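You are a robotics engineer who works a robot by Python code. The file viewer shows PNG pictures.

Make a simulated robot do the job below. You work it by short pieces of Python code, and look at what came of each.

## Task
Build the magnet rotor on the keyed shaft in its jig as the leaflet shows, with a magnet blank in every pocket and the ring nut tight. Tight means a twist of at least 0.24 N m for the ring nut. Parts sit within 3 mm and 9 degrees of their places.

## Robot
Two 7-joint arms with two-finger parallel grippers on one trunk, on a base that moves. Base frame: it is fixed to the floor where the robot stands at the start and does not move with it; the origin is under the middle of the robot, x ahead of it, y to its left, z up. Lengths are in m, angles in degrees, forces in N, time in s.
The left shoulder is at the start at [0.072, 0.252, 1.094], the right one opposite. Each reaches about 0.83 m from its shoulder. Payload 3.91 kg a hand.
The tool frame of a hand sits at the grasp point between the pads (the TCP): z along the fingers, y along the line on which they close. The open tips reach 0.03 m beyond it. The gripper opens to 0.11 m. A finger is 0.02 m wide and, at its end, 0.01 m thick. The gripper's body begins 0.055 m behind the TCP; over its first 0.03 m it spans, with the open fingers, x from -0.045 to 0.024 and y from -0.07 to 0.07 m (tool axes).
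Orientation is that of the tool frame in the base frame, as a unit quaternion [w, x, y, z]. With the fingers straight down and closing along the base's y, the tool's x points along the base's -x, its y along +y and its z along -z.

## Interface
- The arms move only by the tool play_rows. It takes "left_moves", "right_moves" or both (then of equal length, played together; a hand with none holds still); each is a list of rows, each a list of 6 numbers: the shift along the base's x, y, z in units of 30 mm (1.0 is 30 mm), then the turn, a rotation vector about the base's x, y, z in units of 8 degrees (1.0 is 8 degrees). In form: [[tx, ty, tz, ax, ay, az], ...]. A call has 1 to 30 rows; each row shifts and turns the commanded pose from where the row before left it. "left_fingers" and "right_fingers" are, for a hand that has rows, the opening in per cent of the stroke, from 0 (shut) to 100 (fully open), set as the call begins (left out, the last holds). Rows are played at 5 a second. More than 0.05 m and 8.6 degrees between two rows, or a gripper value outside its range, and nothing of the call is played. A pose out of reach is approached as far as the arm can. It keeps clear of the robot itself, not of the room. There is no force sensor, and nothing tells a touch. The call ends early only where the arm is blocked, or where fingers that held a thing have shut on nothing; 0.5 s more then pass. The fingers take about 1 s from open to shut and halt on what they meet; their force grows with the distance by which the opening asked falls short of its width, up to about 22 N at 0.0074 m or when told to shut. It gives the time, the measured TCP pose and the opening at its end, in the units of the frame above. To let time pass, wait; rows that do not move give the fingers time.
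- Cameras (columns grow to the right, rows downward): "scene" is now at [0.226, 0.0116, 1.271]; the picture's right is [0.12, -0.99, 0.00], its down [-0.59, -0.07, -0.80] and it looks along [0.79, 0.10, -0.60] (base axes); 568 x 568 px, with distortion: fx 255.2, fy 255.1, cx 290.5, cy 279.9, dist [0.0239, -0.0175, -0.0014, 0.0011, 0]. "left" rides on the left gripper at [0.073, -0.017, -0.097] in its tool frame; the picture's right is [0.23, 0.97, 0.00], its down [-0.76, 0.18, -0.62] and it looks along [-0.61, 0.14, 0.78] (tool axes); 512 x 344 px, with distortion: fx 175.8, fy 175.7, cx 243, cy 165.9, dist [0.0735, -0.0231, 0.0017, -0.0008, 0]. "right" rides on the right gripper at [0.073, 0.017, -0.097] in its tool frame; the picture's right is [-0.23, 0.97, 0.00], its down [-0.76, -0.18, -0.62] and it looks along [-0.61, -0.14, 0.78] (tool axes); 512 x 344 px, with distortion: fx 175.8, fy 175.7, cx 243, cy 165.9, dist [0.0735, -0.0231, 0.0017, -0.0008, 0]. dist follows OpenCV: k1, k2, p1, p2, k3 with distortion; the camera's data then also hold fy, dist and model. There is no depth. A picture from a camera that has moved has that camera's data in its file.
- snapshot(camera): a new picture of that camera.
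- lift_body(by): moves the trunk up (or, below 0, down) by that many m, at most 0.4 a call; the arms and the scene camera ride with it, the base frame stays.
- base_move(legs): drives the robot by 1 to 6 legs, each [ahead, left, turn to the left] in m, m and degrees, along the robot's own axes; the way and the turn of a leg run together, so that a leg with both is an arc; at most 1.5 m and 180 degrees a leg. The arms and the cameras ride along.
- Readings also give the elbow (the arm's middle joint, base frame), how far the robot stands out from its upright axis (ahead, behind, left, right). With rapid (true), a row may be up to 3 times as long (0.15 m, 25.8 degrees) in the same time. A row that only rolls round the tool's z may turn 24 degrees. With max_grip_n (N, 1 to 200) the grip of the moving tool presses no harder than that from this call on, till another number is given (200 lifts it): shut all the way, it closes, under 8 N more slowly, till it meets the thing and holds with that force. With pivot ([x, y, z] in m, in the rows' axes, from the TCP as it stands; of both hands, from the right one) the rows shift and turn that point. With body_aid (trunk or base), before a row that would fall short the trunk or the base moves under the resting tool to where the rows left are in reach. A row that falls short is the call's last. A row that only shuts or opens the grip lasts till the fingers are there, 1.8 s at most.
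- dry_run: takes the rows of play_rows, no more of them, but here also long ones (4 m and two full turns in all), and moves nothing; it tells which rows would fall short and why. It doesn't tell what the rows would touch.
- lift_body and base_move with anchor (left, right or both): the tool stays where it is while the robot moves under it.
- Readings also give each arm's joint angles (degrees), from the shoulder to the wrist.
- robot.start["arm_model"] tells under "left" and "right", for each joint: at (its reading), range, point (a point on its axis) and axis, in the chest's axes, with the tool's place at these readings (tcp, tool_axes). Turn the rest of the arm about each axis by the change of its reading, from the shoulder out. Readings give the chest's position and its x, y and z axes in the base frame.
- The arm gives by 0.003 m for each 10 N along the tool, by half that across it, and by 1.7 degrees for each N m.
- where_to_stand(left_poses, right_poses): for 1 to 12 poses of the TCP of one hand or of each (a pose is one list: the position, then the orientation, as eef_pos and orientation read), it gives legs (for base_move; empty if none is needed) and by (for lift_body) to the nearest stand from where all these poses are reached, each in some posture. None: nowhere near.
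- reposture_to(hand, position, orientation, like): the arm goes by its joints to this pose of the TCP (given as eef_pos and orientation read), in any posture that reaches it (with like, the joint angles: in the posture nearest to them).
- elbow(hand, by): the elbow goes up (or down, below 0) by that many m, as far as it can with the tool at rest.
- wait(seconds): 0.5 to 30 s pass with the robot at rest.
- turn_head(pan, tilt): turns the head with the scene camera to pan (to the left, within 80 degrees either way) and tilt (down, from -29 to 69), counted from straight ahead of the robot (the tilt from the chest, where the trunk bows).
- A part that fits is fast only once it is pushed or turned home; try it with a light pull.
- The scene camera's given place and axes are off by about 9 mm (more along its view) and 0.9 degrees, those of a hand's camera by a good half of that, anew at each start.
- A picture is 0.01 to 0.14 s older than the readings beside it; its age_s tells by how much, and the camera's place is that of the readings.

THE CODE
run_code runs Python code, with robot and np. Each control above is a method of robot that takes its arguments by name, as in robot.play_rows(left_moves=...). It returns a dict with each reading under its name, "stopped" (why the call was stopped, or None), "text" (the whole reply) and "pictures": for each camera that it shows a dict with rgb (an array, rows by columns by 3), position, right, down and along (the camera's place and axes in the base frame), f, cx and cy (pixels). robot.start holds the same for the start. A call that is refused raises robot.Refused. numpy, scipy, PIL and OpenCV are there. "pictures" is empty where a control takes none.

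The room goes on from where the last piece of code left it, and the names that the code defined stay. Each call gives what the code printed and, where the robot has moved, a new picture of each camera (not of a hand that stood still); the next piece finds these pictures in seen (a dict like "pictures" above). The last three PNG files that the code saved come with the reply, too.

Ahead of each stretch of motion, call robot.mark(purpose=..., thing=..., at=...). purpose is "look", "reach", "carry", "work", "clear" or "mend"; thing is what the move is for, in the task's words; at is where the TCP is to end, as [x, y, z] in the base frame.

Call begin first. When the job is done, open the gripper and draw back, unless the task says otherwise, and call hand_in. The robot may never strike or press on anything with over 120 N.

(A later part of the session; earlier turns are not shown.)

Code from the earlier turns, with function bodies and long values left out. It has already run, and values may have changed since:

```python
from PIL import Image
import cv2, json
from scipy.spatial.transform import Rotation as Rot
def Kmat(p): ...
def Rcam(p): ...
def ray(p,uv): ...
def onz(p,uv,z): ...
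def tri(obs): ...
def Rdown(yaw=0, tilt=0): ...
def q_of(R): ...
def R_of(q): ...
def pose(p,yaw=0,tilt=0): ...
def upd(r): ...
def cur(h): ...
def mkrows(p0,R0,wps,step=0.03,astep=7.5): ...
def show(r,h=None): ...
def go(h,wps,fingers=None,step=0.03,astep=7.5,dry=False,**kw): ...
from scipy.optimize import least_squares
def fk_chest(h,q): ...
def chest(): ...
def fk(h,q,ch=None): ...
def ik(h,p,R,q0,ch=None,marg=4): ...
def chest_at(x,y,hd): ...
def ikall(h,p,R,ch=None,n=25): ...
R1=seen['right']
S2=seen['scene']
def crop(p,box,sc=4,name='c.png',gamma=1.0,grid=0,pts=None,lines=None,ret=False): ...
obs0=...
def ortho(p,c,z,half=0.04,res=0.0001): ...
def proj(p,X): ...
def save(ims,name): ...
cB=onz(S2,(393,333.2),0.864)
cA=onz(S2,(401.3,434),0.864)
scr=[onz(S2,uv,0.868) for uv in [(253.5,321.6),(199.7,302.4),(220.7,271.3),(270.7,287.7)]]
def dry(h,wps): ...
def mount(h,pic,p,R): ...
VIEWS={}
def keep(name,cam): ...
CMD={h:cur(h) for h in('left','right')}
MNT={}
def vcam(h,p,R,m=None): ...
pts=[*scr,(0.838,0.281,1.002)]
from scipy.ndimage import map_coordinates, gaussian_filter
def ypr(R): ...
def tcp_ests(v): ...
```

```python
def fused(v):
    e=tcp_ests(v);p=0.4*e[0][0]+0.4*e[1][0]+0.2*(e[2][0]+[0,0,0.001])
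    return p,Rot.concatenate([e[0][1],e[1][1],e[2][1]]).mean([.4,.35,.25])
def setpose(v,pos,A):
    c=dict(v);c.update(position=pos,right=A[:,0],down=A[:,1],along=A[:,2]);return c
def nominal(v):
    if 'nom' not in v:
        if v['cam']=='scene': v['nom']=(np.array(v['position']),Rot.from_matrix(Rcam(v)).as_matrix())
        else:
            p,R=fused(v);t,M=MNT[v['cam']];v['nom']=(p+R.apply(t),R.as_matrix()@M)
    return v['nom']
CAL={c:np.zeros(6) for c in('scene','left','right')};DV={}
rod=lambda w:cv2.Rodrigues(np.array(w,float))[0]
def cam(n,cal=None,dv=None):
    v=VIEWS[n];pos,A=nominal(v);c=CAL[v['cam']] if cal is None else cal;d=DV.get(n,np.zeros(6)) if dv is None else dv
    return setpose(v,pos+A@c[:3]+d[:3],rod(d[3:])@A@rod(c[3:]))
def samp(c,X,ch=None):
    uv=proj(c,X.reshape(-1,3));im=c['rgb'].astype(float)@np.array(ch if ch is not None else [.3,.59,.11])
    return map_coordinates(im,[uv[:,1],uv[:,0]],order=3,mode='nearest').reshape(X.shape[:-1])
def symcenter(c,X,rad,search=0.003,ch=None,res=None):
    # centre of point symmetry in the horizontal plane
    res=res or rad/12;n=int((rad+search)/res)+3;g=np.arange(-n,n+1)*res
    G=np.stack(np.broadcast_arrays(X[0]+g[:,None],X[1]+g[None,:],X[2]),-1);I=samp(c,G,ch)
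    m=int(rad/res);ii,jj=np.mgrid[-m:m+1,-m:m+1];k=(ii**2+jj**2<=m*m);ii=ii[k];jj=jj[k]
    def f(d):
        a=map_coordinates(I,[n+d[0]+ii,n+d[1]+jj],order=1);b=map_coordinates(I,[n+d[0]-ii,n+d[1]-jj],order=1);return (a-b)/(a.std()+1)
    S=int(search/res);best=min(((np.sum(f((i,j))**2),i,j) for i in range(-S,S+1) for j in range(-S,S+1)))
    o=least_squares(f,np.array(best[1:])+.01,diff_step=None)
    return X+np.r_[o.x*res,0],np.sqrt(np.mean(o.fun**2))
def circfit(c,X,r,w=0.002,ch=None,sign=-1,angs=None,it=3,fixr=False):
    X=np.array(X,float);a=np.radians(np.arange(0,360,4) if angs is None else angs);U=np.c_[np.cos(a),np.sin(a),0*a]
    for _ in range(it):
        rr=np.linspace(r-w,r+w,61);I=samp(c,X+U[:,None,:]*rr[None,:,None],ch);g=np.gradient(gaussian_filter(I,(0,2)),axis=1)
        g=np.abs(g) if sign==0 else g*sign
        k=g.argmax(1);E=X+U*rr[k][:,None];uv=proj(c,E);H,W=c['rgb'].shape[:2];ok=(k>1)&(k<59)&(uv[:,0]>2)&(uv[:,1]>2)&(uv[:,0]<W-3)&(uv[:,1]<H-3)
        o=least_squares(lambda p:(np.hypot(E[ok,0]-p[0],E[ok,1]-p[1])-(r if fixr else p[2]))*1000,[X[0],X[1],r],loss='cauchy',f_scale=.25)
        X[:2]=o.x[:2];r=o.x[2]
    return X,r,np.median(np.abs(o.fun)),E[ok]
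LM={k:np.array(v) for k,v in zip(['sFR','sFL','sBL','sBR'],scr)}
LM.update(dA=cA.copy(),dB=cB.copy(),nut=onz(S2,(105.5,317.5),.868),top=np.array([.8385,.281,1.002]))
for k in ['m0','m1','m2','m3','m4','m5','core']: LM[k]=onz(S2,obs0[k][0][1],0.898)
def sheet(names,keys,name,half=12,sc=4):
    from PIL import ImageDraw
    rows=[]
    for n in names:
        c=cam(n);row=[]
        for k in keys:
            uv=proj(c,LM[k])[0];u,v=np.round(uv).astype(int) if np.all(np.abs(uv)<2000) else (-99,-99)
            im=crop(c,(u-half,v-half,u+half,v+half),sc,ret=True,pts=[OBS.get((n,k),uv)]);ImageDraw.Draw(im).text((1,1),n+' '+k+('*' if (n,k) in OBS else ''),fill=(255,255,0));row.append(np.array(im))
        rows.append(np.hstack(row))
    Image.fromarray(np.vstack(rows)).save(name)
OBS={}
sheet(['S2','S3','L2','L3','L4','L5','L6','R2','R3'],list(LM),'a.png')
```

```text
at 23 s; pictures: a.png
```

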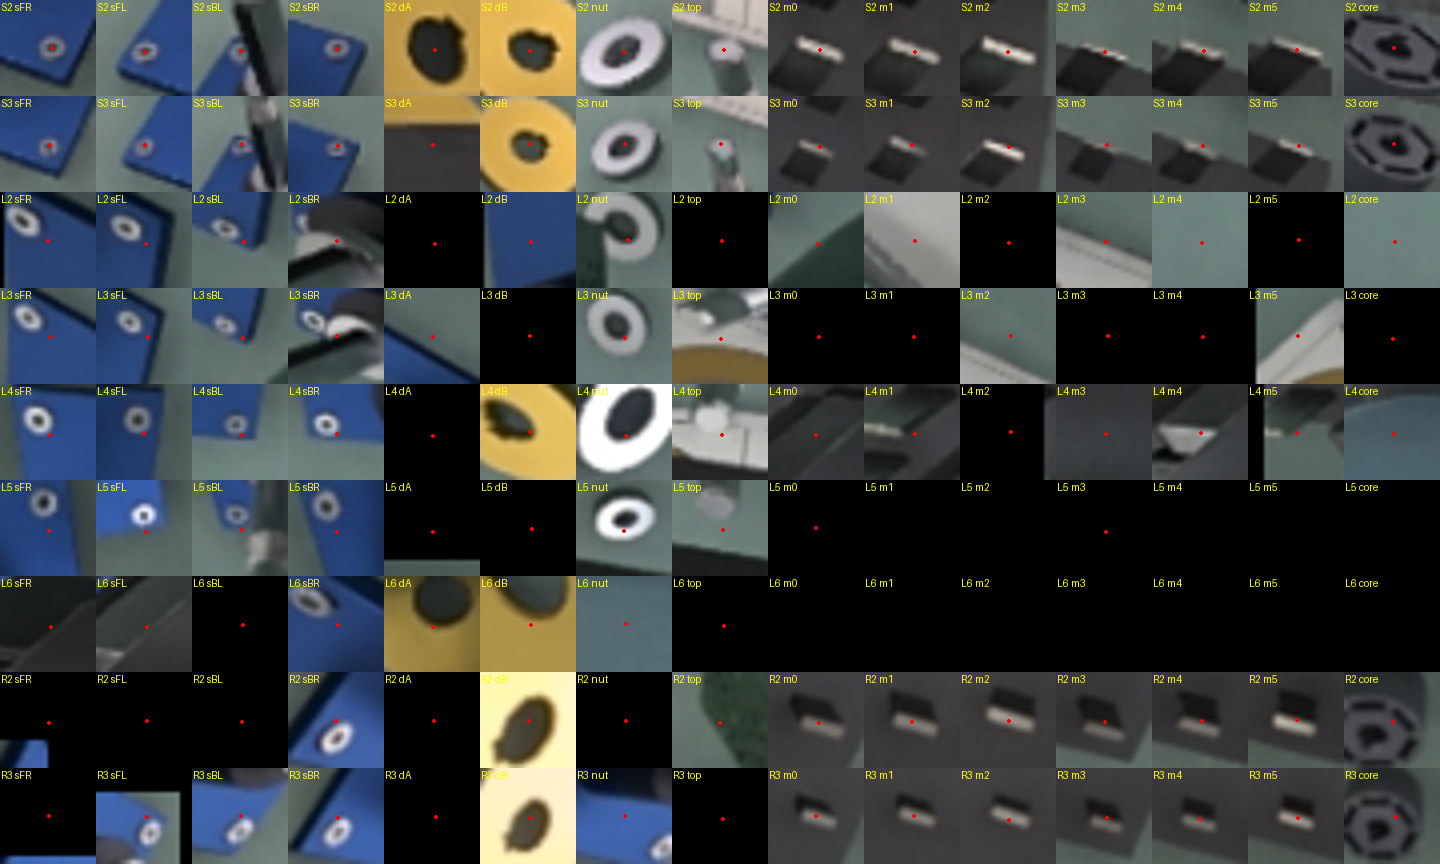

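```python
off={'S2':dict(sFR=(0,0),sFL=(0,0),sBR=(0,0),dA=(0,0),dB=(0,0),nut=(-.5,0),top=(0,0),m0=(0,0),m1=(0,0),m2=(0,0),m3=(0,0),m4=(0,0),m5=(0,0),core=(0,0)),
'S3':dict(sFR=(0,0),sFL=(0,0),sBL=(0,0),sBR=(0,0),dB=(0,0),nut=(0,0),top=(0,0),m0=(0,0),m1=(0,0),m2=(-1,1),core=(0,0)),
'L2':dict(sFR=(-6,-5),sFL=(-5,-4),sBL=(-4,-3)),
'L3':dict(sFR=(-6,-5),sFL=(-4.5,-4),sBL=(-4.5,-3),nut=(-2,-3),top=(-3.3,-5.3)),
'L4':dict(sFR=(-3,-4),sFL=(-1.5,-3.5),sBL=(-1.5,-2.5),sBR=(-3,-2.5),dB=(-5,-2.5),nut=(1.5,-5),top=(-2.7,-4)),
'L5':dict(sFR=(-1.3,-7),sFL=(-.5,-4),sBL=(-1,-4),sBR=(-2.5,-6),nut=(0,-3),top=(-2,-6.3)),
'L6':dict(sBR=(-6,-5.5),dA=(2.5,-7),dB=(0,-11)),
'R2':dict(sBR=(0,4),dB=(-1,2),m0=(1,1.5),m1=(0,1),m2=(0,-.5),m3=(0,2),m4=(0,1),m5=(0,1),core=(-4,3)),
'R3':dict(sFL=(.5,4),sBL=(-1,4),sBR=(0,3.5),dB=(0,2),m0=(1,1),m1=(0,1),m2=(0,0),m3=(0,1),m4=(0,1),m5=(0,1),core=(-3,3))}
YEL=[1,0,-1]
def brightc(c,X,ext=(0.005,0.012),ang=-14):
    # centroid of a magnet's bright top
    X=np.array(X,float);a=np.radians(ang);e1=np.array([np.cos(a),np.sin(a),0]);e2=np.array([-e1[1],e1[0],0])
    for _ in range(3):
        G=X+np.linspace(-ext[0],ext[0],41)[:,None,None]*e1+np.linspace(-ext[1],ext[1],97)[None,:,None]*e2;I=samp(c,G,[1,0,0])
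        lo,hi=np.percentile(I,[35,95]);w=np.clip((I-lo)/(hi-lo)*4-1.6,0,1);X=(G*w[...,None]).sum((0,1))/w.sum()
    return X
def refine(n,k,uv=None,verbose=False):
    c=cam(n);X=LM[k] if uv is None else onz(c,uv,LM[k][2]);info=''
    if k[0]=='s': X,info=symcenter(c,X,0.0045,0.002,ch=[1,0,0])
    elif k in('dA','dB'):
        angs=np.arange(-84,112,3) if (n,k)==('S2','dA') else None
        X,r,e,_=circfit(c,X,0.029,0.003,ch=[1,0,-.5],angs=angs);info=(r,e)
    elif k=='nut': X,r,e,_=circfit(c,X,0.0155,0.003,ch=[1,0,0]);info=(r,e)
    elif k=='core': X,info=symcenter(c,X,0.026,0.004,res=0.0007)
    elif k[0]=='m': X=brightc(c,X)
    OBS[(n,k)]=proj(c,X)[0]
    if verbose: print(n,k,X,info)
    return X
for n,d in off.items():
    for k,o in d.items(): refine(n,k,proj(cam(n),LM[k])[0]+o,k in('dA','dB','nut'))
OBS[('L4','top')]=np.array([206.4,172.0]);OBS[('L5','top')]=np.array([227.6,174.4]);OBS[('S2','top')]=np.array([219.1,240.0])
SIG={}
EXTRA=[]
def BA(verbose=True):
    keys=sorted({k for _,k in OBS});names=sorted({n for n,_ in OBS});cs=['scene','left','right']
    x0=np.r_[np.concatenate([CAL[c] for c in cs]),np.concatenate([LM[k] for k in keys]),np.concatenate([DV.get(n,np.zeros(6)) for n in names])]
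    byv={n:[k for m,k in OBS if m==n] for n in names}
    def un(x):
        return {c:x[6*i:6*i+6] for i,c in enumerate(cs)},{k:x[18+3*i:21+3*i] for i,k in enumerate(keys)},{n:x[18+3*len(keys)+6*i:24+3*len(keys)+6*i] for i,n in enumerate(names)}
    def f(x):
        cal,lm,dv=un(x);R=[]
        for n in names:
            c=cam(n,cal[VIEWS[n]['cam']],dv[n]);ks=byv[n]
            e=(proj(c,[lm[k] for k in ks])-[OBS[(n,k)] for k in ks])/np.array([SIG.get((n,k),0.15 if k[0] in 'sdn' else 0.3) for k in ks])[:,None]
            R.append((e/(1+(e/3)**2)**.25).ravel());sc=1.5 if VIEWS[n]['cam']=='scene' else 1
            R.append(dv[n]/np.r_[[0.0005*sc]*3,[0.0016*sc]*3])
        for c in cs:R.append(cal[c]/np.r_[[0.004]*3,[0.01]*3]/(1.7 if c=='scene' else 1))
        sz=np.array([lm[k][2] for k in['sFR','sFL','sBL','sBR']]);R.append((sz-sz.mean())/0.00005)
        R.append((lm['sFR']+lm['sBL']-lm['sFL']-lm['sBR'])/0.0001);R.append([(lm['dA'][2]-lm['dB'][2])/0.0002])
        mz=np.array([lm['m%d'%i][2] for i in range(6)]);R.append((mz-mz.mean())/0.0001)
        for fn in EXTRA:R.append(fn(cal,lm,dv))
        return np.concatenate(R)
    o=least_squares(f,x0,x_scale=0.001,method='lm');cal,lm,dv=un(o.x);CAL.update(cal);LM.update(lm);DV.update(dv)
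    sd=np.sqrt(np.diag(np.linalg.pinv(o.jac.T@o.jac)));sc,sl,_=un(sd)
    print('chi2',2*o.cost,'dof',len(o.fun)-len(x0))
    for c in cs:print(c,(cal[c][:3]*1000).round(2),np.degrees(cal[c][3:]).round(2),'+-',(sc[c][:3]*1000).round(2),np.degrees(sc[c][3:]).round(2))
    if verbose:
        for k in keys:print(k,lm[k],(sl[k]*1000).round(2))
        for n in names:print(n,(dv[n][:3]*1000).round(2),np.degrees(dv[n][3:]).round(2),{k:round(float(np.linalg.norm(proj(cam(n),lm[k])[0]-OBS[(n,k)])),2) for k in byv[n]})
    print('jig',np.mean([lm[k] for k in['sFR','sFL','sBL','sBR']],0),np.linalg.norm(lm['sFR']-lm['sFL']),np.linalg.norm(lm['sFR']-lm['sBR']))
BA(False)
for (n,k),uv in list(OBS.items()): refine(n,k,uv)
BA()
sheet(['S2','S3','L2','L3','L4','L5','L6','R2','R3'],list(LM),'a.png')
```

```text
S2 dA [0.6994 0.0026 0.864 ] (np.float64(0.028815669063638708), np.float64(0.13287288536125397))
S2 dB [0.8368 0.0167 0.864 ] (np.float64(0.028778553143227966), np.float64(0.10294208055933521))
S2 nut [0.7437 0.4706 0.868 ] (np.float64(0.015138367786292649), np.float64(0.2063244808268019))
S3 dB [0.8353 0.0175 0.864 ] (np.float64(0.028691463472974802), np.float64(0.10242055270685661))
S3 nut [0.7423 0.4692 0.868 ] (np.float64(0.015110768527231198), np.float64(0.20634753816438192))
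L3 nut [0.7398 0.464  0.868 ] (np.float64(0.01511145441025902), np.float64(0.19036849915907236))
L4 dB [0.8315 0.0119 0.864 ] (np.float64(0.029196824993555984), np.float64(0.18952499911850315))
L4 nut [0.7383 0.4688 0.868 ] (np.float64(0.01537767111249272), np.float64(0.10758945749055233))
L5 nut [0.7428 0.4604 0.868 ] (np.float64(0.015745439380723737), np.float64(0.1931192491624288))
L6 dA [ 0.7032 -0.0044  0.864 ] (np.float64(0.029067828407922543), np.float64(0.10544066902638816))
L6 dB [0.843  0.0087 0.864 ] (np.float64(0.02917875884267133), np.float64(0.00842809853224269))
R2 dB [0.8391 0.0177 0.864 ] (np.float64(0.029649439473210054), np.float64(0.09943325104715475))
R3 dB [0.8394 0.0175 0.864 ] (np.float64(0.029664323353318908), np.float64(0.10132532222611491))
chi2 121.88953544218596 dof 107
scene [ 1.26  4.53 -3.95] [0.89 0.34 0.09] +- [1.38 2.27 2.33] [0.22 0.17 0.15]
left [-1.31  6.6   3.48] [-0.03 -0.04  0.16] +- [0.7  1.81 2.14] [0.12 0.1  0.11]
right [-1.74 -2.74 -0.05] [-0.21  0.28 -0.41] +- [1.13 2.3  2.34] [0.25 0.16 0.15]
jig [0.8391 0.2773 0.8729] 0.09975942096933182 0.06995108506466834
chi2 122.08119289362932 dof 107
scene [ 1.32  4.6  -4.01] [0.9  0.34 0.09] +- [1.38 2.27 2.33] [0.22 0.17 0.15]
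left [-1.29  6.61  3.42] [-0.03 -0.05  0.16] +- [0.7  1.81 2.14] [0.12 0.1  0.11]
right [-1.78 -2.83 -0.05] [-0.22  0.28 -0.4 ] +- [1.13 2.3  2.34] [0.25 0.16 0.15]
core [ 1.1112 -0.1944  0.8987] [2.12 1.49 3.28]
dA [0.6996 0.0006 0.8679] [0.77 0.75 2.78]
dB [0.8374 0.0131 0.8679] [0.61 0.62 2.78]
m0 [ 0.9532 -0.0585  0.9075] [0.94 0.84 2.88]
m1 [ 0.9425 -0.1022  0.9075] [1.   0.94 2.88]
m2 [ 0.9314 -0.1466  0.9075] [1.06 1.04 2.88]
m3 [ 1.0072 -0.0731  0.9075] [1.13 0.95 2.88]
m4 [ 0.9971 -0.1159  0.9075] [1.16 1.04 2.88]
m5 [ 0.9859 -0.161   0.9075] [1.22 1.16 2.88]
nut [0.7463 0.4668 0.8705] [0.83 0.7  2.83]
sBL [0.8793 0.323  0.8729] [0.56 0.52 2.79]
sBR [0.8684 0.2239 0.8729] [0.46 0.46 2.79]
sFL [0.8098 0.3308 0.8729] [0.56 0.52 2.79]
sFR [0.7989 0.2316 0.8729] [0.47 0.48 2.79]
top [0.8403 0.278  1.0028] [0.52 0.57 2.75]
L2 [ 0.13 -0.38  0.29] [-0.09 -0.07 -0.03] {'sFR': 0.03, 'sFL': 0.07, 'sBL': 0.05}
L3 [-0.03  0.15  0.42] [-0.   -0.01  0.09] {'sFR': 0.05, 'sFL': 0.1, 'sBL': 0.18, 'nut': 0.06, 'top': 1.44}
L4 [ 0.24  0.05 -0.09] [-0.04 -0.04  0.01] {'sFR': 0.05, 'sFL': 0.1, 'sBL': 0.15, 'sBR': 0.08, 'dB': 0.07, 'nut': 0.06, 'top': 0.79}
L5 [-0.45  0.03 -0.08] [ 0.01  0.11 -0.1 ] {'sFR': 0.25, 'sFL': 0.04, 'sBL': 0.14, 'sBR': 0.11, 'nut': 0.04, 'top': 0.13}
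L6 [ 0.17  0.2  -0.52] [-0.07  0.    0.03] {'sBR': 0.06, 'dA': 0.04, 'dB': 0.05}
R2 [ 0.14  0.06 -0.02] [ 0.01 -0.03  0.01] {'sBR': 0.03, 'dB': 0.05, 'm0': 0.06, 'm1': 0.22, 'm2': 0.07, 'm3': 0.46, 'm4': 0.25, 'm5': 0.27, 'core': 0.12}
R3 [-0.17 -0.09 -0.  ] [-0.01  0.02  0.01] {'sFL': 0.11, 'sBL': 0.13, 'sBR': 0.04, 'dB': 0.01, 'm0': 0.13, 'm1': 0.11, 'm2': 0.1, 'm3': 0.33, 'm4': 0.18, 'm5': 0.24, 'core': 0.11}
S2 [ 0.56  0.12 -0.61] [-0.01 -0.02  0.02] {'sFR': 0.06, 'sFL': 0.11, 'sBR': 0.18, 'dA': 0.04, 'dB': 0.13, 'nut': 0.08, 'top': 0.21, 'm0': 0.19, 'm1': 0.25, 'm2': 0.08, 'm3': 0.73, 'm4': 0.4, 'm5': 0.51, 'core': 0.23}
S3 [-0.63 -0.16  0.61] [ 0.01  0.01 -0.03] {'sFR': 0.08, 'sFL': 0.09, 'sBL': 1.09, 'sBR': 0.31, 'dB': 0.06, 'nut': 0.06, 'top': 0.88, 'm0': 0.28, 'm1': 1.2, 'm2': 0.13, 'core': 0.04}
jig [0.8391 0.2773 0.8729] 0.09976782272407002 0.0699552527902991
at 23 s; pictures: a.png
```

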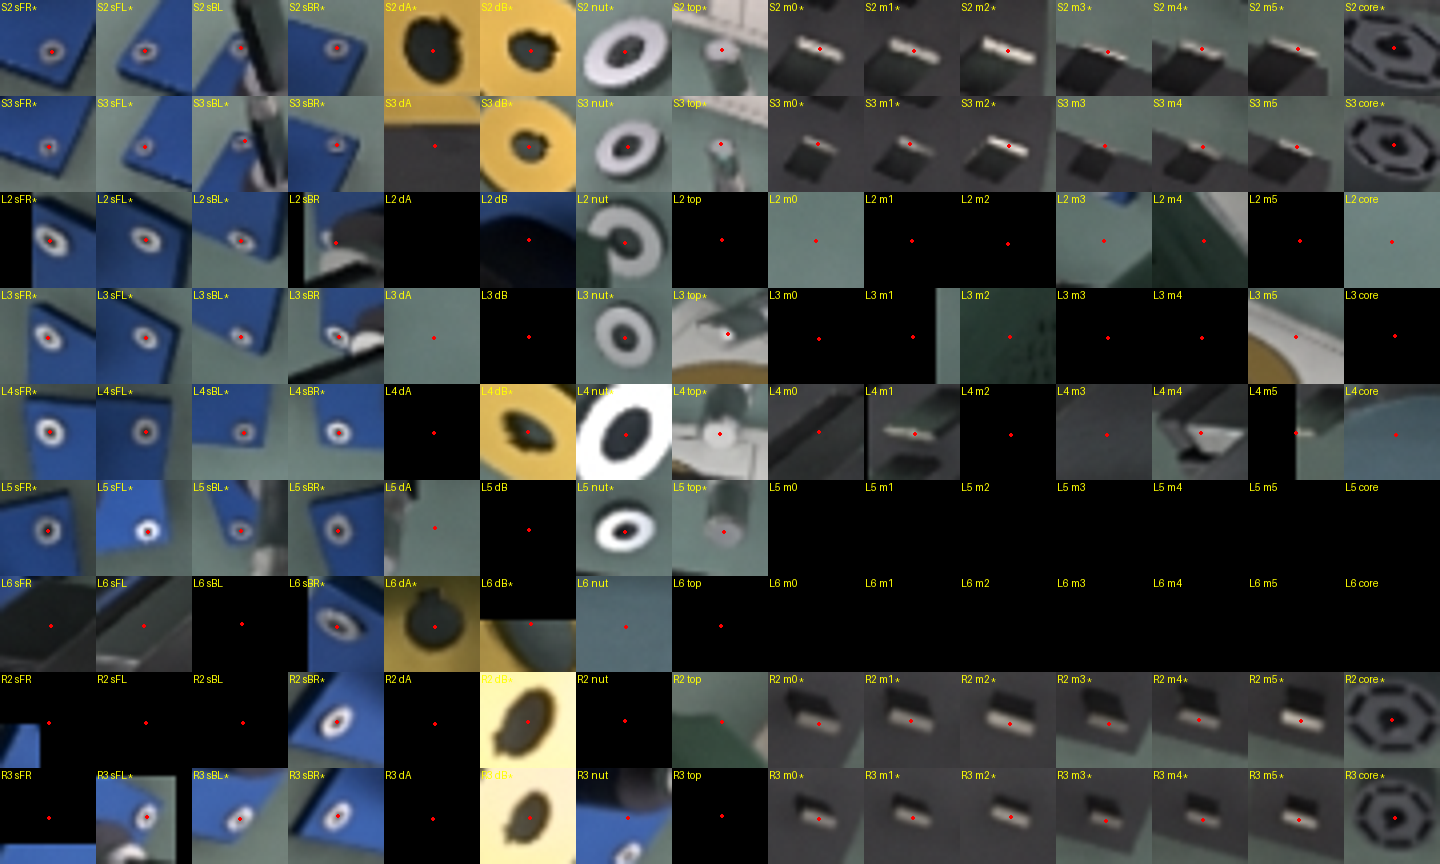

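```python
for k in [('L3','top'),('S3','top'),('S3','sBL'),('S3','m1')]: OBS.pop(k,None)
def toolcam(h,rgb=None):
    t,M=MNT[h];c=CAL[h];v=setpose(VIEWS['L2' if h=='left' else 'R2'],t+M@c[:3],M@rod(c[3:]))
    if rgb is not None:v['rgb']=rgb
    return v
tc=toolcam('left')
for uv,y in [((172.6,105),-.055),((173.2,129),-.055),((313.5,136.5),.055),((303.3,155),.055)]:
    o,d=ray(tc,uv);print(o+d*(y-o[1])/d[1])
save([crop(VIEWS['L5'],(130,90,190,150),10,grid=10,ret=True,gamma=.8),crop(VIEWS['L5'],(290,120,350,180),10,grid=10,ret=True,gamma=.8)],'a.png')
save([crop(R1,(140,135,200,195),10,grid=10,ret=True,gamma=.8),crop(VIEWS['R2'],(300,105,360,165),10,grid=10,ret=True,gamma=.8)],'b.png')
save([ortho(cam('L6'),LM['dA'],LM['dA'][2],res=.00015),ortho(cam('L4'),LM['dB'],LM['dB'][2],res=.00015),ortho(cam('S2'),LM['dB'],LM['dB'][2],res=.00015)],'c.png')
```

```text
[ 0.0102 -0.055   0.0281]
[-0.0089 -0.055   0.028 ]
[0.0093 0.055  0.0289]
[-0.0094  0.055   0.0289]
at 23 s; pictures: a.png, b.png, c.png
```

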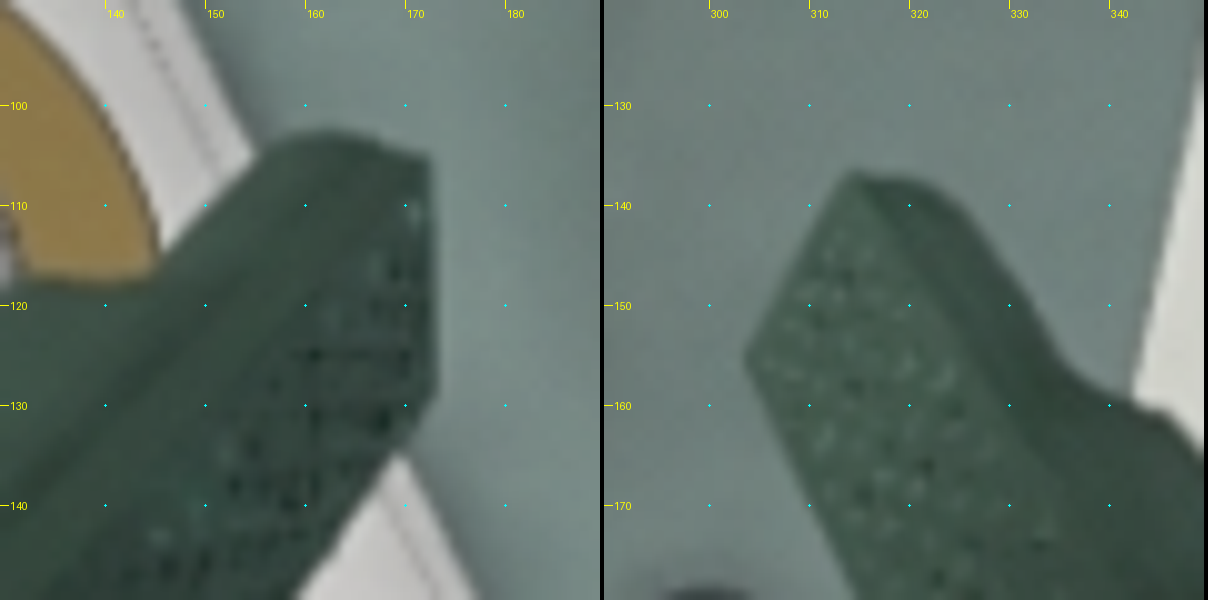

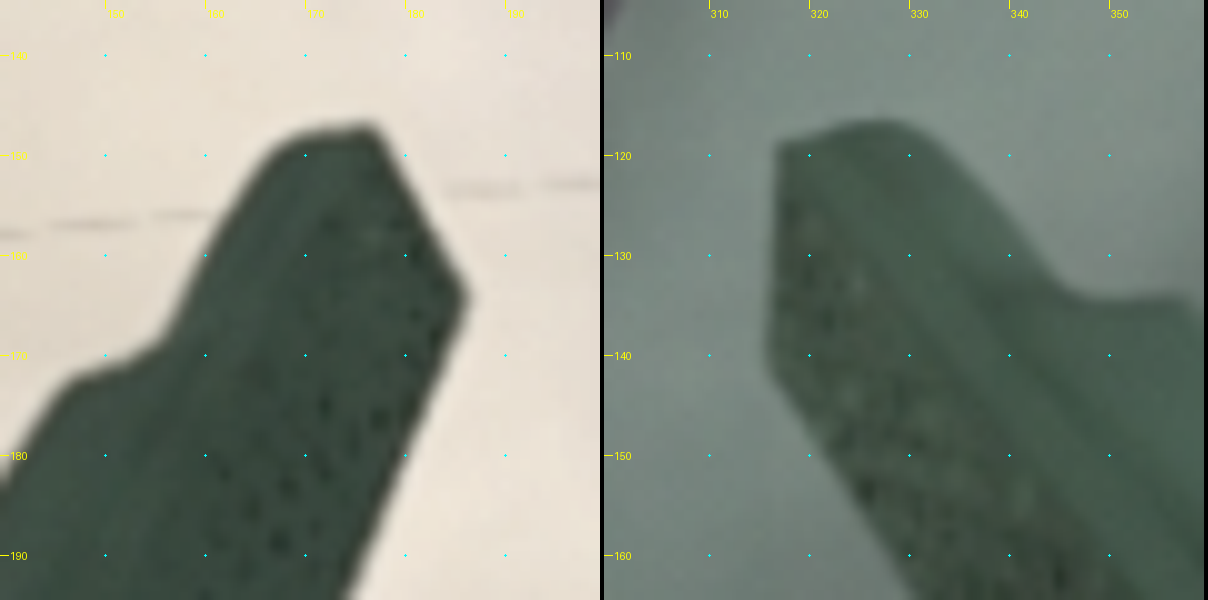

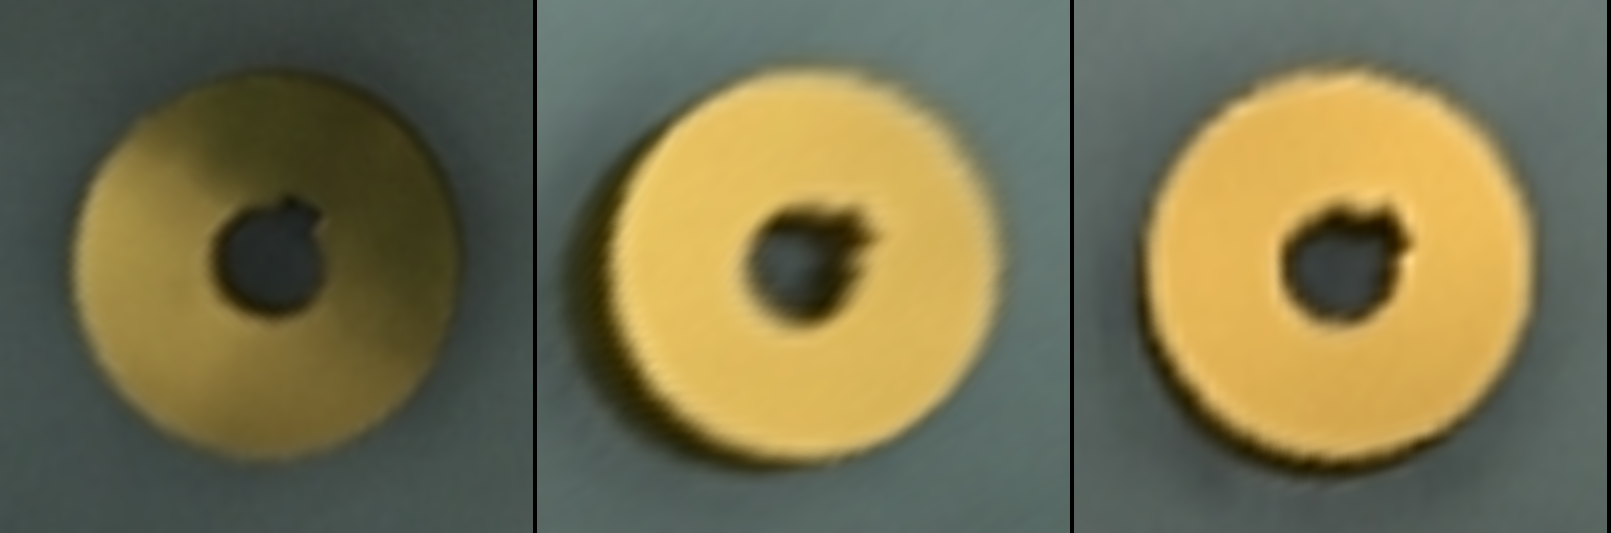

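```python
FT={'left':[((172.6,105.2),(.0095,-.055)),((173.3,129),(-.0095,-.055)),((314.1,136.4),(.0095,.055)),((303.3,155.4),(-.0095,.055))],
'right':[((176.8,146.5),(.0095,-.055)),((186.5,164.3),(-.0095,-.055)),((316.7,118.8),(.0095,.055)),((315.5,141),(-.0095,.055))]}
def ftres(cal,lm,dv):
    R=[]
    for h in FT:
        t,M=MNT[h];c=cal[h];v=setpose(VIEWS['L2'],t+M@c[:3],M@rod(c[3:]))
        R.append((proj(v,[(x,y,.03) for _,(x,y) in FT[h]])-[uv for uv,_ in FT[h]]).ravel()/0.35)
    return np.concatenate(R)
EXTRA[:]=[ftres];BA();print(ftres(CAL,LM,DV))
def circ(c,z,r,n=48):
    a=np.linspace(0,2*np.pi,n);return np.c_[c[0]+r*np.cos(a),c[1]+r*np.sin(a),np.full(n,z)]
def jigc(): return np.mean([LM[k] for k in['sFR','sFL','sBL','sBR']],0)
J=jigc();d=(LM['sBL']+LM['sBR']-LM['sFL']-LM['sFR']);d2=(LM['sBL']+LM['sFL']-LM['sBR']-LM['sFR']);print(np.degrees(np.arctan2(d[1],d[0])),np.degrees(np.arctan2(d2[1],d2[0]))-90)
def vview(c,X,z0,z1,half=0.03,res=0.00015,gamma=.8,grid=0.01):
    # picture rectified on the vertical plane through X facing the camera
    from PIL import ImageDraw
    f=(np.array(X)-c['position'])[:2];f/=np.linalg.norm(f);rt=np.array([f[1],-f[0],0])
    u=np.arange(-half,half,res);z=np.arange(z1,z0,-res)
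    G=np.array([X[0],X[1],0])+u[None,:,None]*rt+z[:,None,None]*np.array([0,0,1.])
    uv=proj(c,G.reshape(-1,3)).astype(np.float32).reshape(len(z),len(u),2)
    im=cv2.remap(c['rgb'],uv[...,0],uv[...,1],cv2.INTER_CUBIC);im=Image.fromarray((255*(im/255.)**gamma).astype(np.uint8));d=ImageDraw.Draw(im)
    for zz in np.arange(np.ceil(z0/grid)*grid,z1,grid):
        y=(z1-zz)/res;d.text((0,y-5),'%.3f'%zz,fill=(255,255,0))
        for uu in np.arange(-.05,.051,.005): x=(uu+half)/res;d.ellipse([x-1,y-1,x+1,y+1],fill=(255,0,0) if abs(uu)<1e-6 else (0,255,255))
    d.text((50,0),'from az %.0f el %.0f'%(np.degrees(np.arctan2(-f[1],-f[0])),np.degrees(np.arctan2(c['position'][2]-(z0+z1)/2,np.linalg.norm((np.array(X)-c['position'])[:2])))),fill=(255,255,0))
    return im
save([vview(cam(n),J,.88,1.02,0.025) for n in['S2','L3','L4','L5','R3']],'a.png')
```

```text
chi2 57.08113283102073 dof 115
scene [ 1.47  3.77 -2.67] [0.71 0.29 0.03] +- [1.14 1.71 0.77] [0.22 0.14 0.12]
left [-1.43  6.09  4.93] [0.09 0.02 0.1 ] +- [0.24 0.31 0.33] [0.11 0.07 0.07]
right [-2.84 -2.76  2.86] [-0.09  0.44 -0.47] +- [0.34 0.44 0.35] [0.16 0.11 0.08]
core [ 1.1116 -0.1939  0.8968] [1.64 0.9  1.79]
dA [0.6999 0.0002 0.8659] [0.46 0.45 0.59]
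dB [0.8379 0.0131 0.8658] [0.44 0.36 0.58]
m0 [ 0.954  -0.0584  0.9055] [0.6  0.47 0.91]
m1 [ 0.9432 -0.1025  0.9055] [0.61 0.49 0.91]
m2 [ 0.9323 -0.1466  0.9055] [0.62 0.51 0.91]
m3 [ 1.0079 -0.073   0.9055] [0.77 0.56 0.91]
m4 [ 0.9978 -0.1158  0.9055] [0.74 0.56 0.91]
m5 [ 0.9867 -0.1609  0.9055] [0.75 0.6  0.91]
nut [0.746  0.4671 0.8688] [0.53 0.49 0.74]
sBL [0.8792 0.3235 0.871 ] [0.46 0.4  0.6 ]
sBR [0.8686 0.2242 0.871 ] [0.41 0.38 0.6 ]
sFL [0.8097 0.3312 0.871 ] [0.43 0.39 0.6 ]
sFR [0.7991 0.2318 0.8709] [0.38 0.38 0.6 ]
top [0.8398 0.2777 1.0023] [0.47 0.43 0.63]
L2 [ 0.03 -0.34  0.22] [-0.08 -0.05 -0.05] {'sFR': 0.02, 'sFL': 0.04, 'sBL': 0.06}
L3 [0.   0.21 0.06] [0.01 0.01 0.08] {'sFR': 0.14, 'sFL': 0.06, 'sBL': 0.13, 'nut': 0.03}
L4 [0.19 0.06 0.04] [-0.02 -0.04  0.02] {'sFR': 0.05, 'sFL': 0.02, 'sBL': 0.05, 'sBR': 0.09, 'dB': 0.04, 'nut': 0.05, 'top': 0.06}
L5 [-0.45  0.06  0.06] [ 0.04  0.1  -0.1 ] {'sFR': 0.16, 'sFL': 0.06, 'sBL': 0.09, 'sBR': 0.14, 'nut': 0.11, 'top': 0.07}
L6 [ 0.46 -0.28 -0.46] [-0.08 -0.05  0.03] {'sBR': 0.03, 'dA': 0.08, 'dB': 0.01}
R2 [0.01 0.26 0.05] [ 0.04 -0.01 -0.01] {'sBR': 0.02, 'dB': 0.08, 'm0': 0.04, 'm1': 0.07, 'm2': 0.06, 'm3': 0.42, 'm4': 0.27, 'm5': 0.28, 'core': 0.17}
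R3 [-0.22  0.03  0.03] [ 0.01  0.02 -0.02] {'sFL': 0.17, 'sBL': 0.13, 'sBR': 0.05, 'dB': 0.03, 'm0': 0.15, 'm1': 0.08, 'm2': 0.14, 'm3': 0.33, 'm4': 0.17, 'm5': 0.27, 'core': 0.1}
S2 [ 0.36  0.21 -0.67] [-0.02 -0.01  0.02] {'sFR': 0.07, 'sFL': 0.11, 'sBR': 0.17, 'dA': 0.08, 'dB': 0.07, 'nut': 0.08, 'top': 0.14, 'm0': 0.2, 'm1': 0.15, 'm2': 0.04, 'm3': 0.71, 'm4': 0.42, 'm5': 0.57, 'core': 0.19}
S3 [-0.41 -0.24  0.67] [ 0.02 -0.   -0.02] {'sFR': 0.08, 'sFL': 0.06, 'sBR': 0.23, 'dB': 0.02, 'nut': 0.06, 'm0': 0.37, 'm2': 0.06, 'core': 0.04}
jig [0.8391 0.2777 0.871 ] 0.09988394301986017 0.0699041080757581
[ 0.1861  0.2855 -0.223   0.2937 -0.6232  0.1222  0.3072 -0.2215  0.0525
  0.4157  0.2846  0.6408 -0.5742 -0.4362 -0.0689 -0.4439]
-6.276053708332134 -6.103188799195692
at 23 s; pictures: a.png
```

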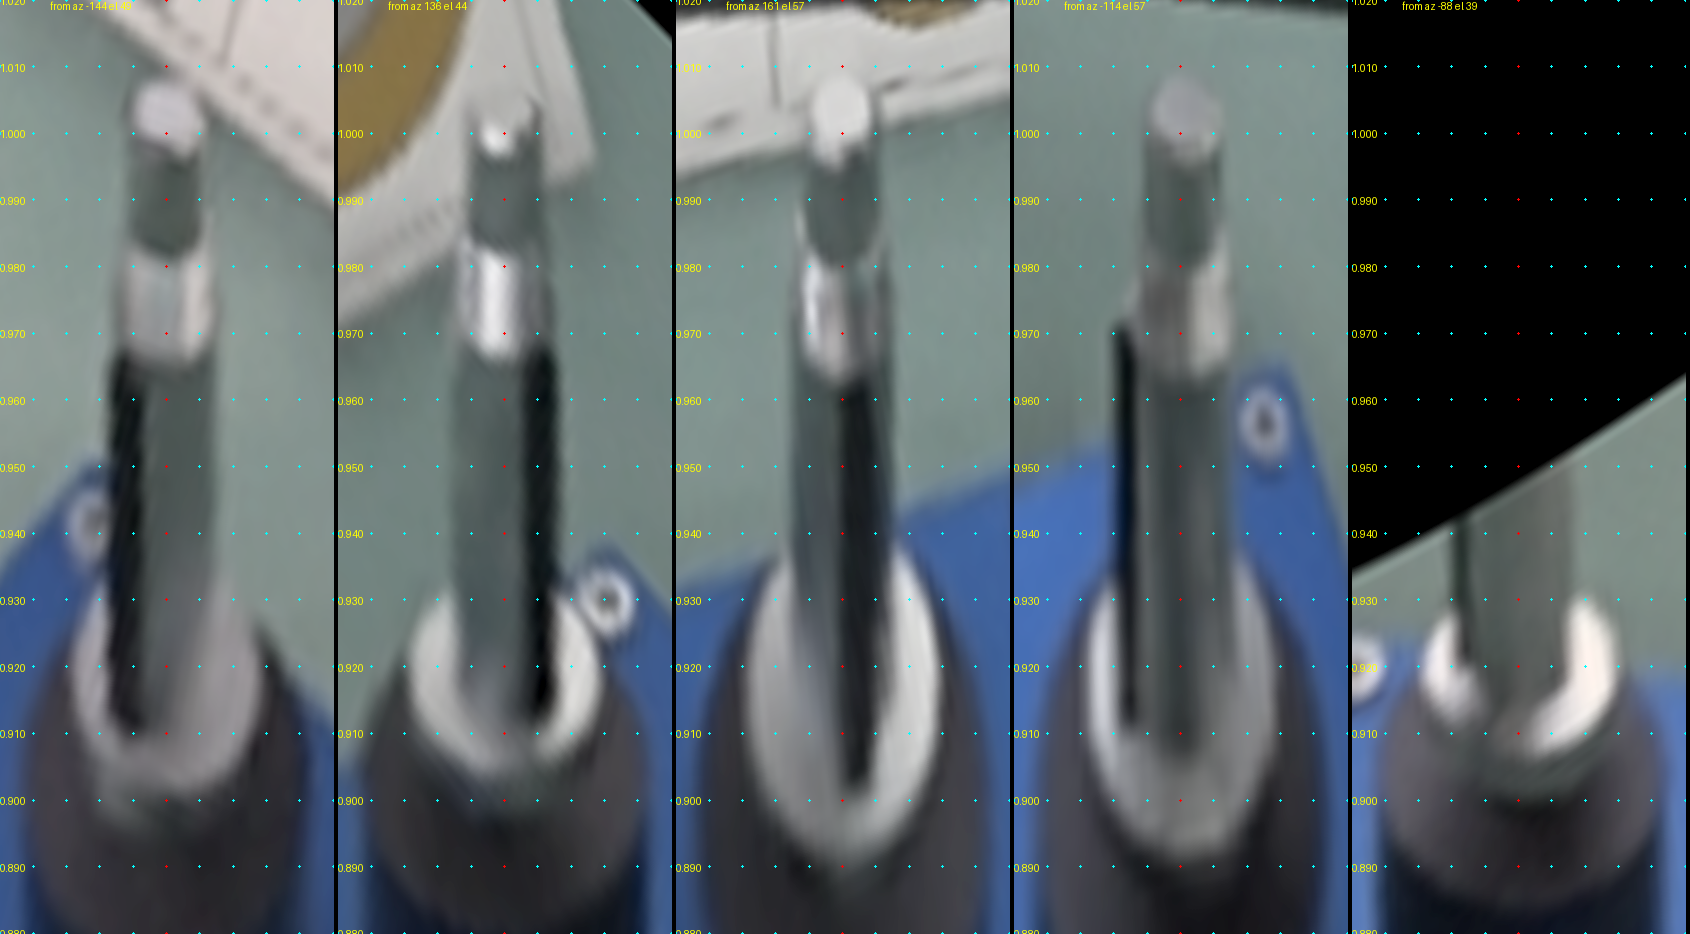

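```python
def tcp_of(n):
    c=cam(n);h=c['cam'];tc=toolcam(h);R=Rot.from_matrix(Rcam(c)@Rcam(tc).T);return c['position']-R.apply(tc['position']),R
def sync(n):
    h=VIEWS[n]['cam'];p,R=tcp_of(n);print('sync',n,p,ypr(R).round(2),'err',((p-CMD[h][0])*1000).round(2));CMD[h]=(p,R)
sync('L6')
robot.mark(purpose='reach',thing='first end disc',at=[0.70,0.0,0.891])
r=go('left',[((0.6999,0.0002,0.92),Rdown(125)),((0.6999,0.0002,0.90),Rdown(125),0.012)],fingers=68)
keep('L7','left');sync('L7')
X,rr,e,E=circfit(cam('L7'),LM['dA'],0.029,0.003,ch=[1,0,-1]);print(X,rr,e)
save([ortho(cam('L7'),X,X[2],res=.0001)],'a.png')
```

```text
sync L6 [ 0.7109 -0.0128  0.9729] [125.38  -0.59  -0.01] err [-1.1  -0.81  2.88]
t 23.9 stopped None
  left [0.7014 0.0023 0.8988] ypr [124.56   0.31   0.1 ] gap 0.0747 q [99.0, -14.3, -103.0, 101.5, -102.2, 81.7, 47.6]
sync L7 [0.701  0.002  0.8987] [124.58   0.33   0.09] err [ 1.07  1.85 -1.34]
[0.6998 0.0003 0.8659] 0.028596055649390564 0.10169508541681138
at 24 s; pictures: scene, left, a.png
```

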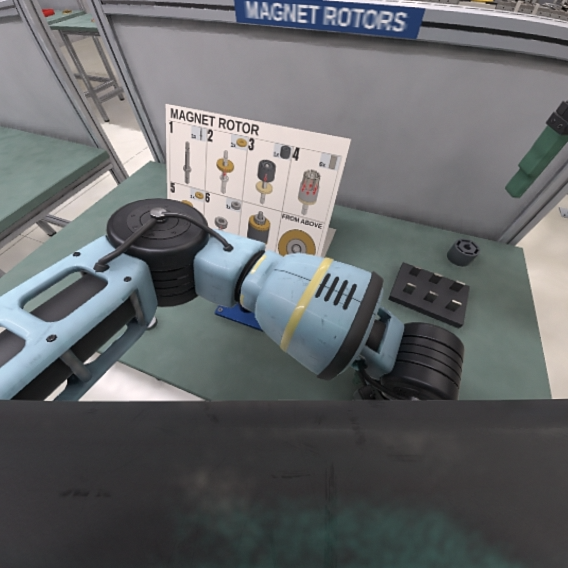

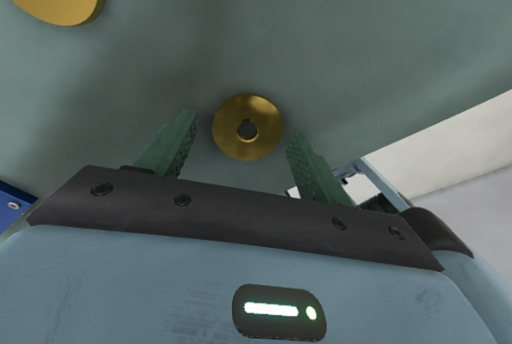

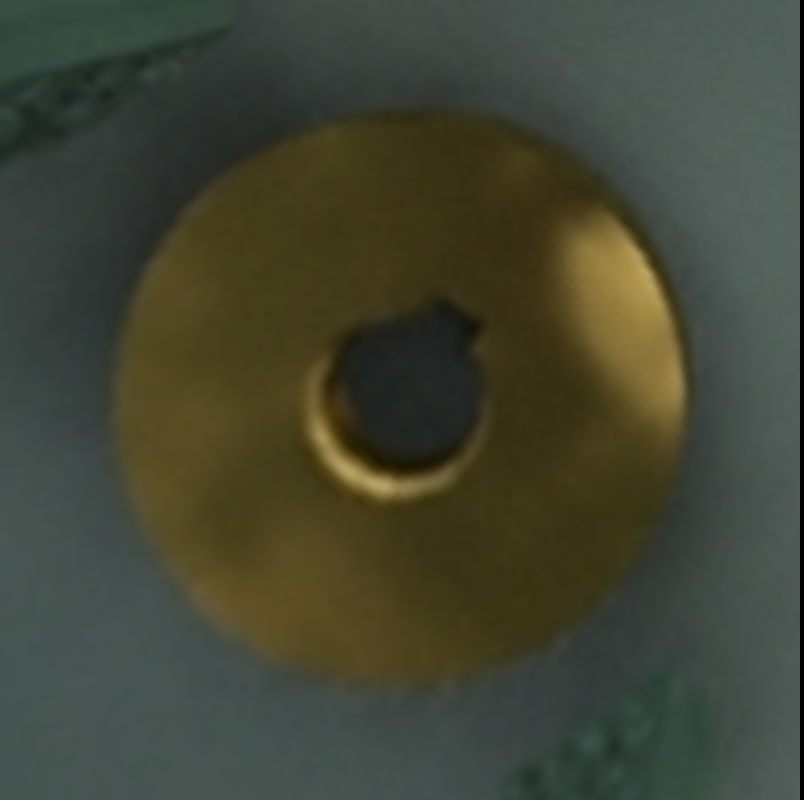

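```python
r=go('left',[((0.7000,0.0003,0.8912),None,0.008)])
keep('L8','left');sync('L8')
X,rr,e,E=circfit(cam('L8'),LM['dA'],0.029,0.003,ch=[1,0,-1]);print(X,rr,e)
p,R=tcp_of('L8');rel=R.inv().apply(X-p);print(rel)
def grip(h,f,**kw):
    r=upd(robot.play_rows(**{h+'_moves':[[0]*6],h+'_fingers':f},**kw));show(r,h);return r
if abs(rel[0])<0.002 and abs(rel[1])<0.003 and rel[2]<0.0268:
    grip('left',0);keep('L9','left');print(tcp_of('L9')[0])
```

```text
t 24.6 stopped None
  left [0.7    0.0004 0.8912] ypr [124.56   0.36   0.2 ] gap 0.0747 q [98.4, -14.7, -103.8, 100.9, -102.8, 81.2, 47.6]
sync L8 [0.6996 0.0005 0.892 ] [124.53   0.27   0.12] err [-0.39  0.15  0.81]
[0.6993 0.0006 0.8659] 0.02868187639043357 0.10913218464396295
[-0.0004  0.0001  0.0261]
t 25.6 stopped None
  left [0.6997 0.0004 0.8912] ypr [124.56   0.36   0.2 ] gap 0.0575 q [98.4, -14.7, -103.8, 101.0, -102.9, 81.2, 47.7]
[0.6993 0.0005 0.892 ]
at 26 s; pictures: scene, left
```

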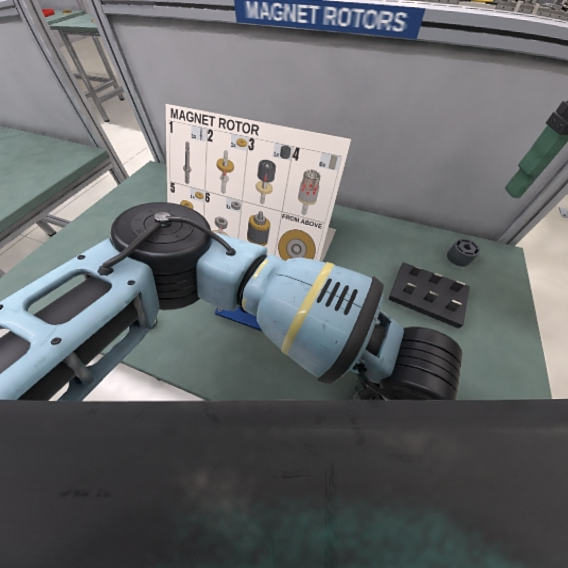

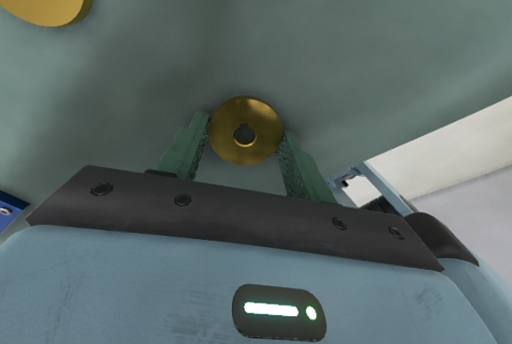

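```python
tc=toolcam('left',VIEWS['L9']['rgb'])
for ch,sg in [([1,0,-1],-1),([.3,.59,.11],0),([0,0,1],1)]:
    X,rr,e,E=circfit(tc,(0,0,0.026),0.029,0.002,ch=ch,sign=sg);print(X,rr,e)
fp=[(x,y,z) for x in(-.0095,.0095) for y in(-.0288,.0288) for z in (.03,)]
save([crop(tc,(190,85,300,180),9,ret=True,gamma=.6,pts=proj(tc,fp)),(255*(ortho(tc,(0,0),.026)/255)**.6)],'a.png')
```

```text
[-0.0002 -0.      0.026 ] 0.028728441305033936 0.1331241754964751
[-0.0004 -0.0001  0.026 ] 0.028717980325705734 0.3297592404738134
[ 0.0004 -0.0004  0.026 ] 0.029303084397373204 0.580341890524829
at 26 s; pictures: a.png
```

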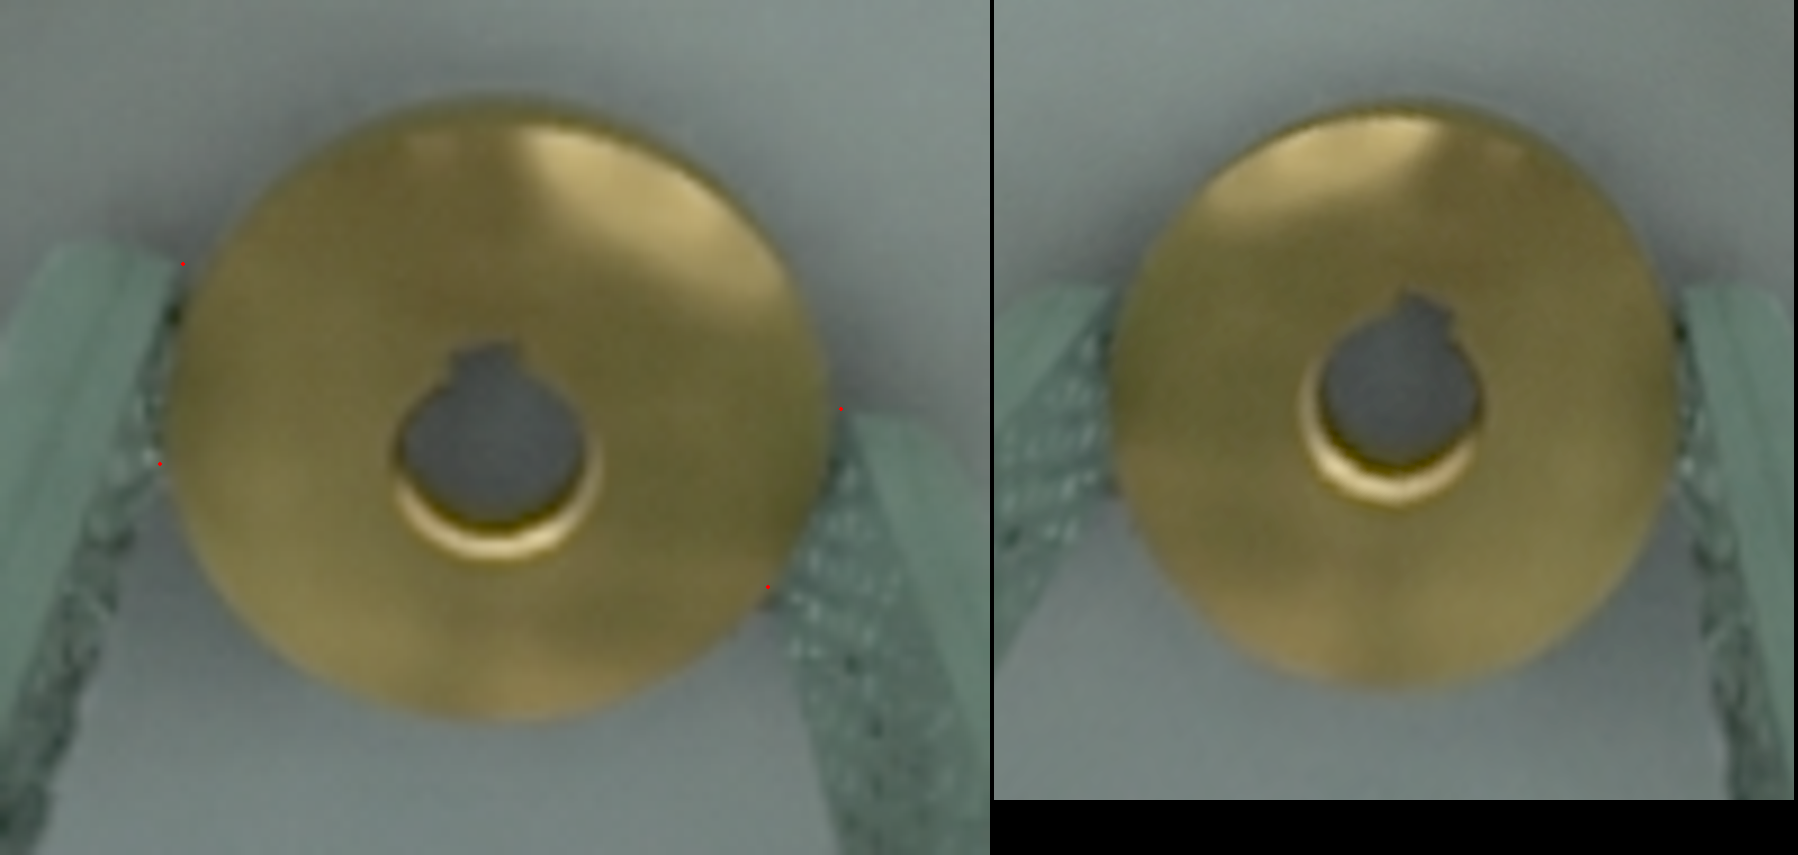

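```python
SH=np.array([0.8395,0.2777])
robot.mark(purpose='carry',thing='first end disc',at=[0.8395,0.2777,0.95])
r=go('left',[((0.703,0.008,0.93),Rdown(120),0.02),((0.80,0.195,1.05),Rdown(5)),((*SH,1.05),Rdown(-26.4),0.02)],astep=8.3)
keep('L10','left');keep('R10','right');keep('S10','scene');sync('L10')
tc=toolcam('left',VIEWS['L10']['rgb'])
X,rr,e,E=circfit(tc,(0,0,0.026),0.029,0.002,ch=[1,0,-1]);print(X,rr,e)
c=cam('L10')
save([crop(c,(180,70,310,180),8,ret=True,gamma=.7,pts=proj(c,[LM[k] for k in['sFR','sFL','sBL','sBR','top']])),(255*(ortho(tc,(0,0),.026)/255)**.7)],'a.png')
```

```text
t 30.4 stopped None
  left [0.8368 0.2756 1.0502] ypr [-26.02   0.2   -0.16] gap 0.0575 q [112.9, 28.3, -88.1, 106.5, -85.6, 92.6, -142.3]
sync L10 [0.837 0.276 1.05 ] [-26.01   0.13  -0.13] err [-2.52 -1.7   0.04]
[-0.0002 -0.      0.026 ] 0.02874403774159222 0.13009595826284254
at 30 s; pictures: scene, left, a.png
```

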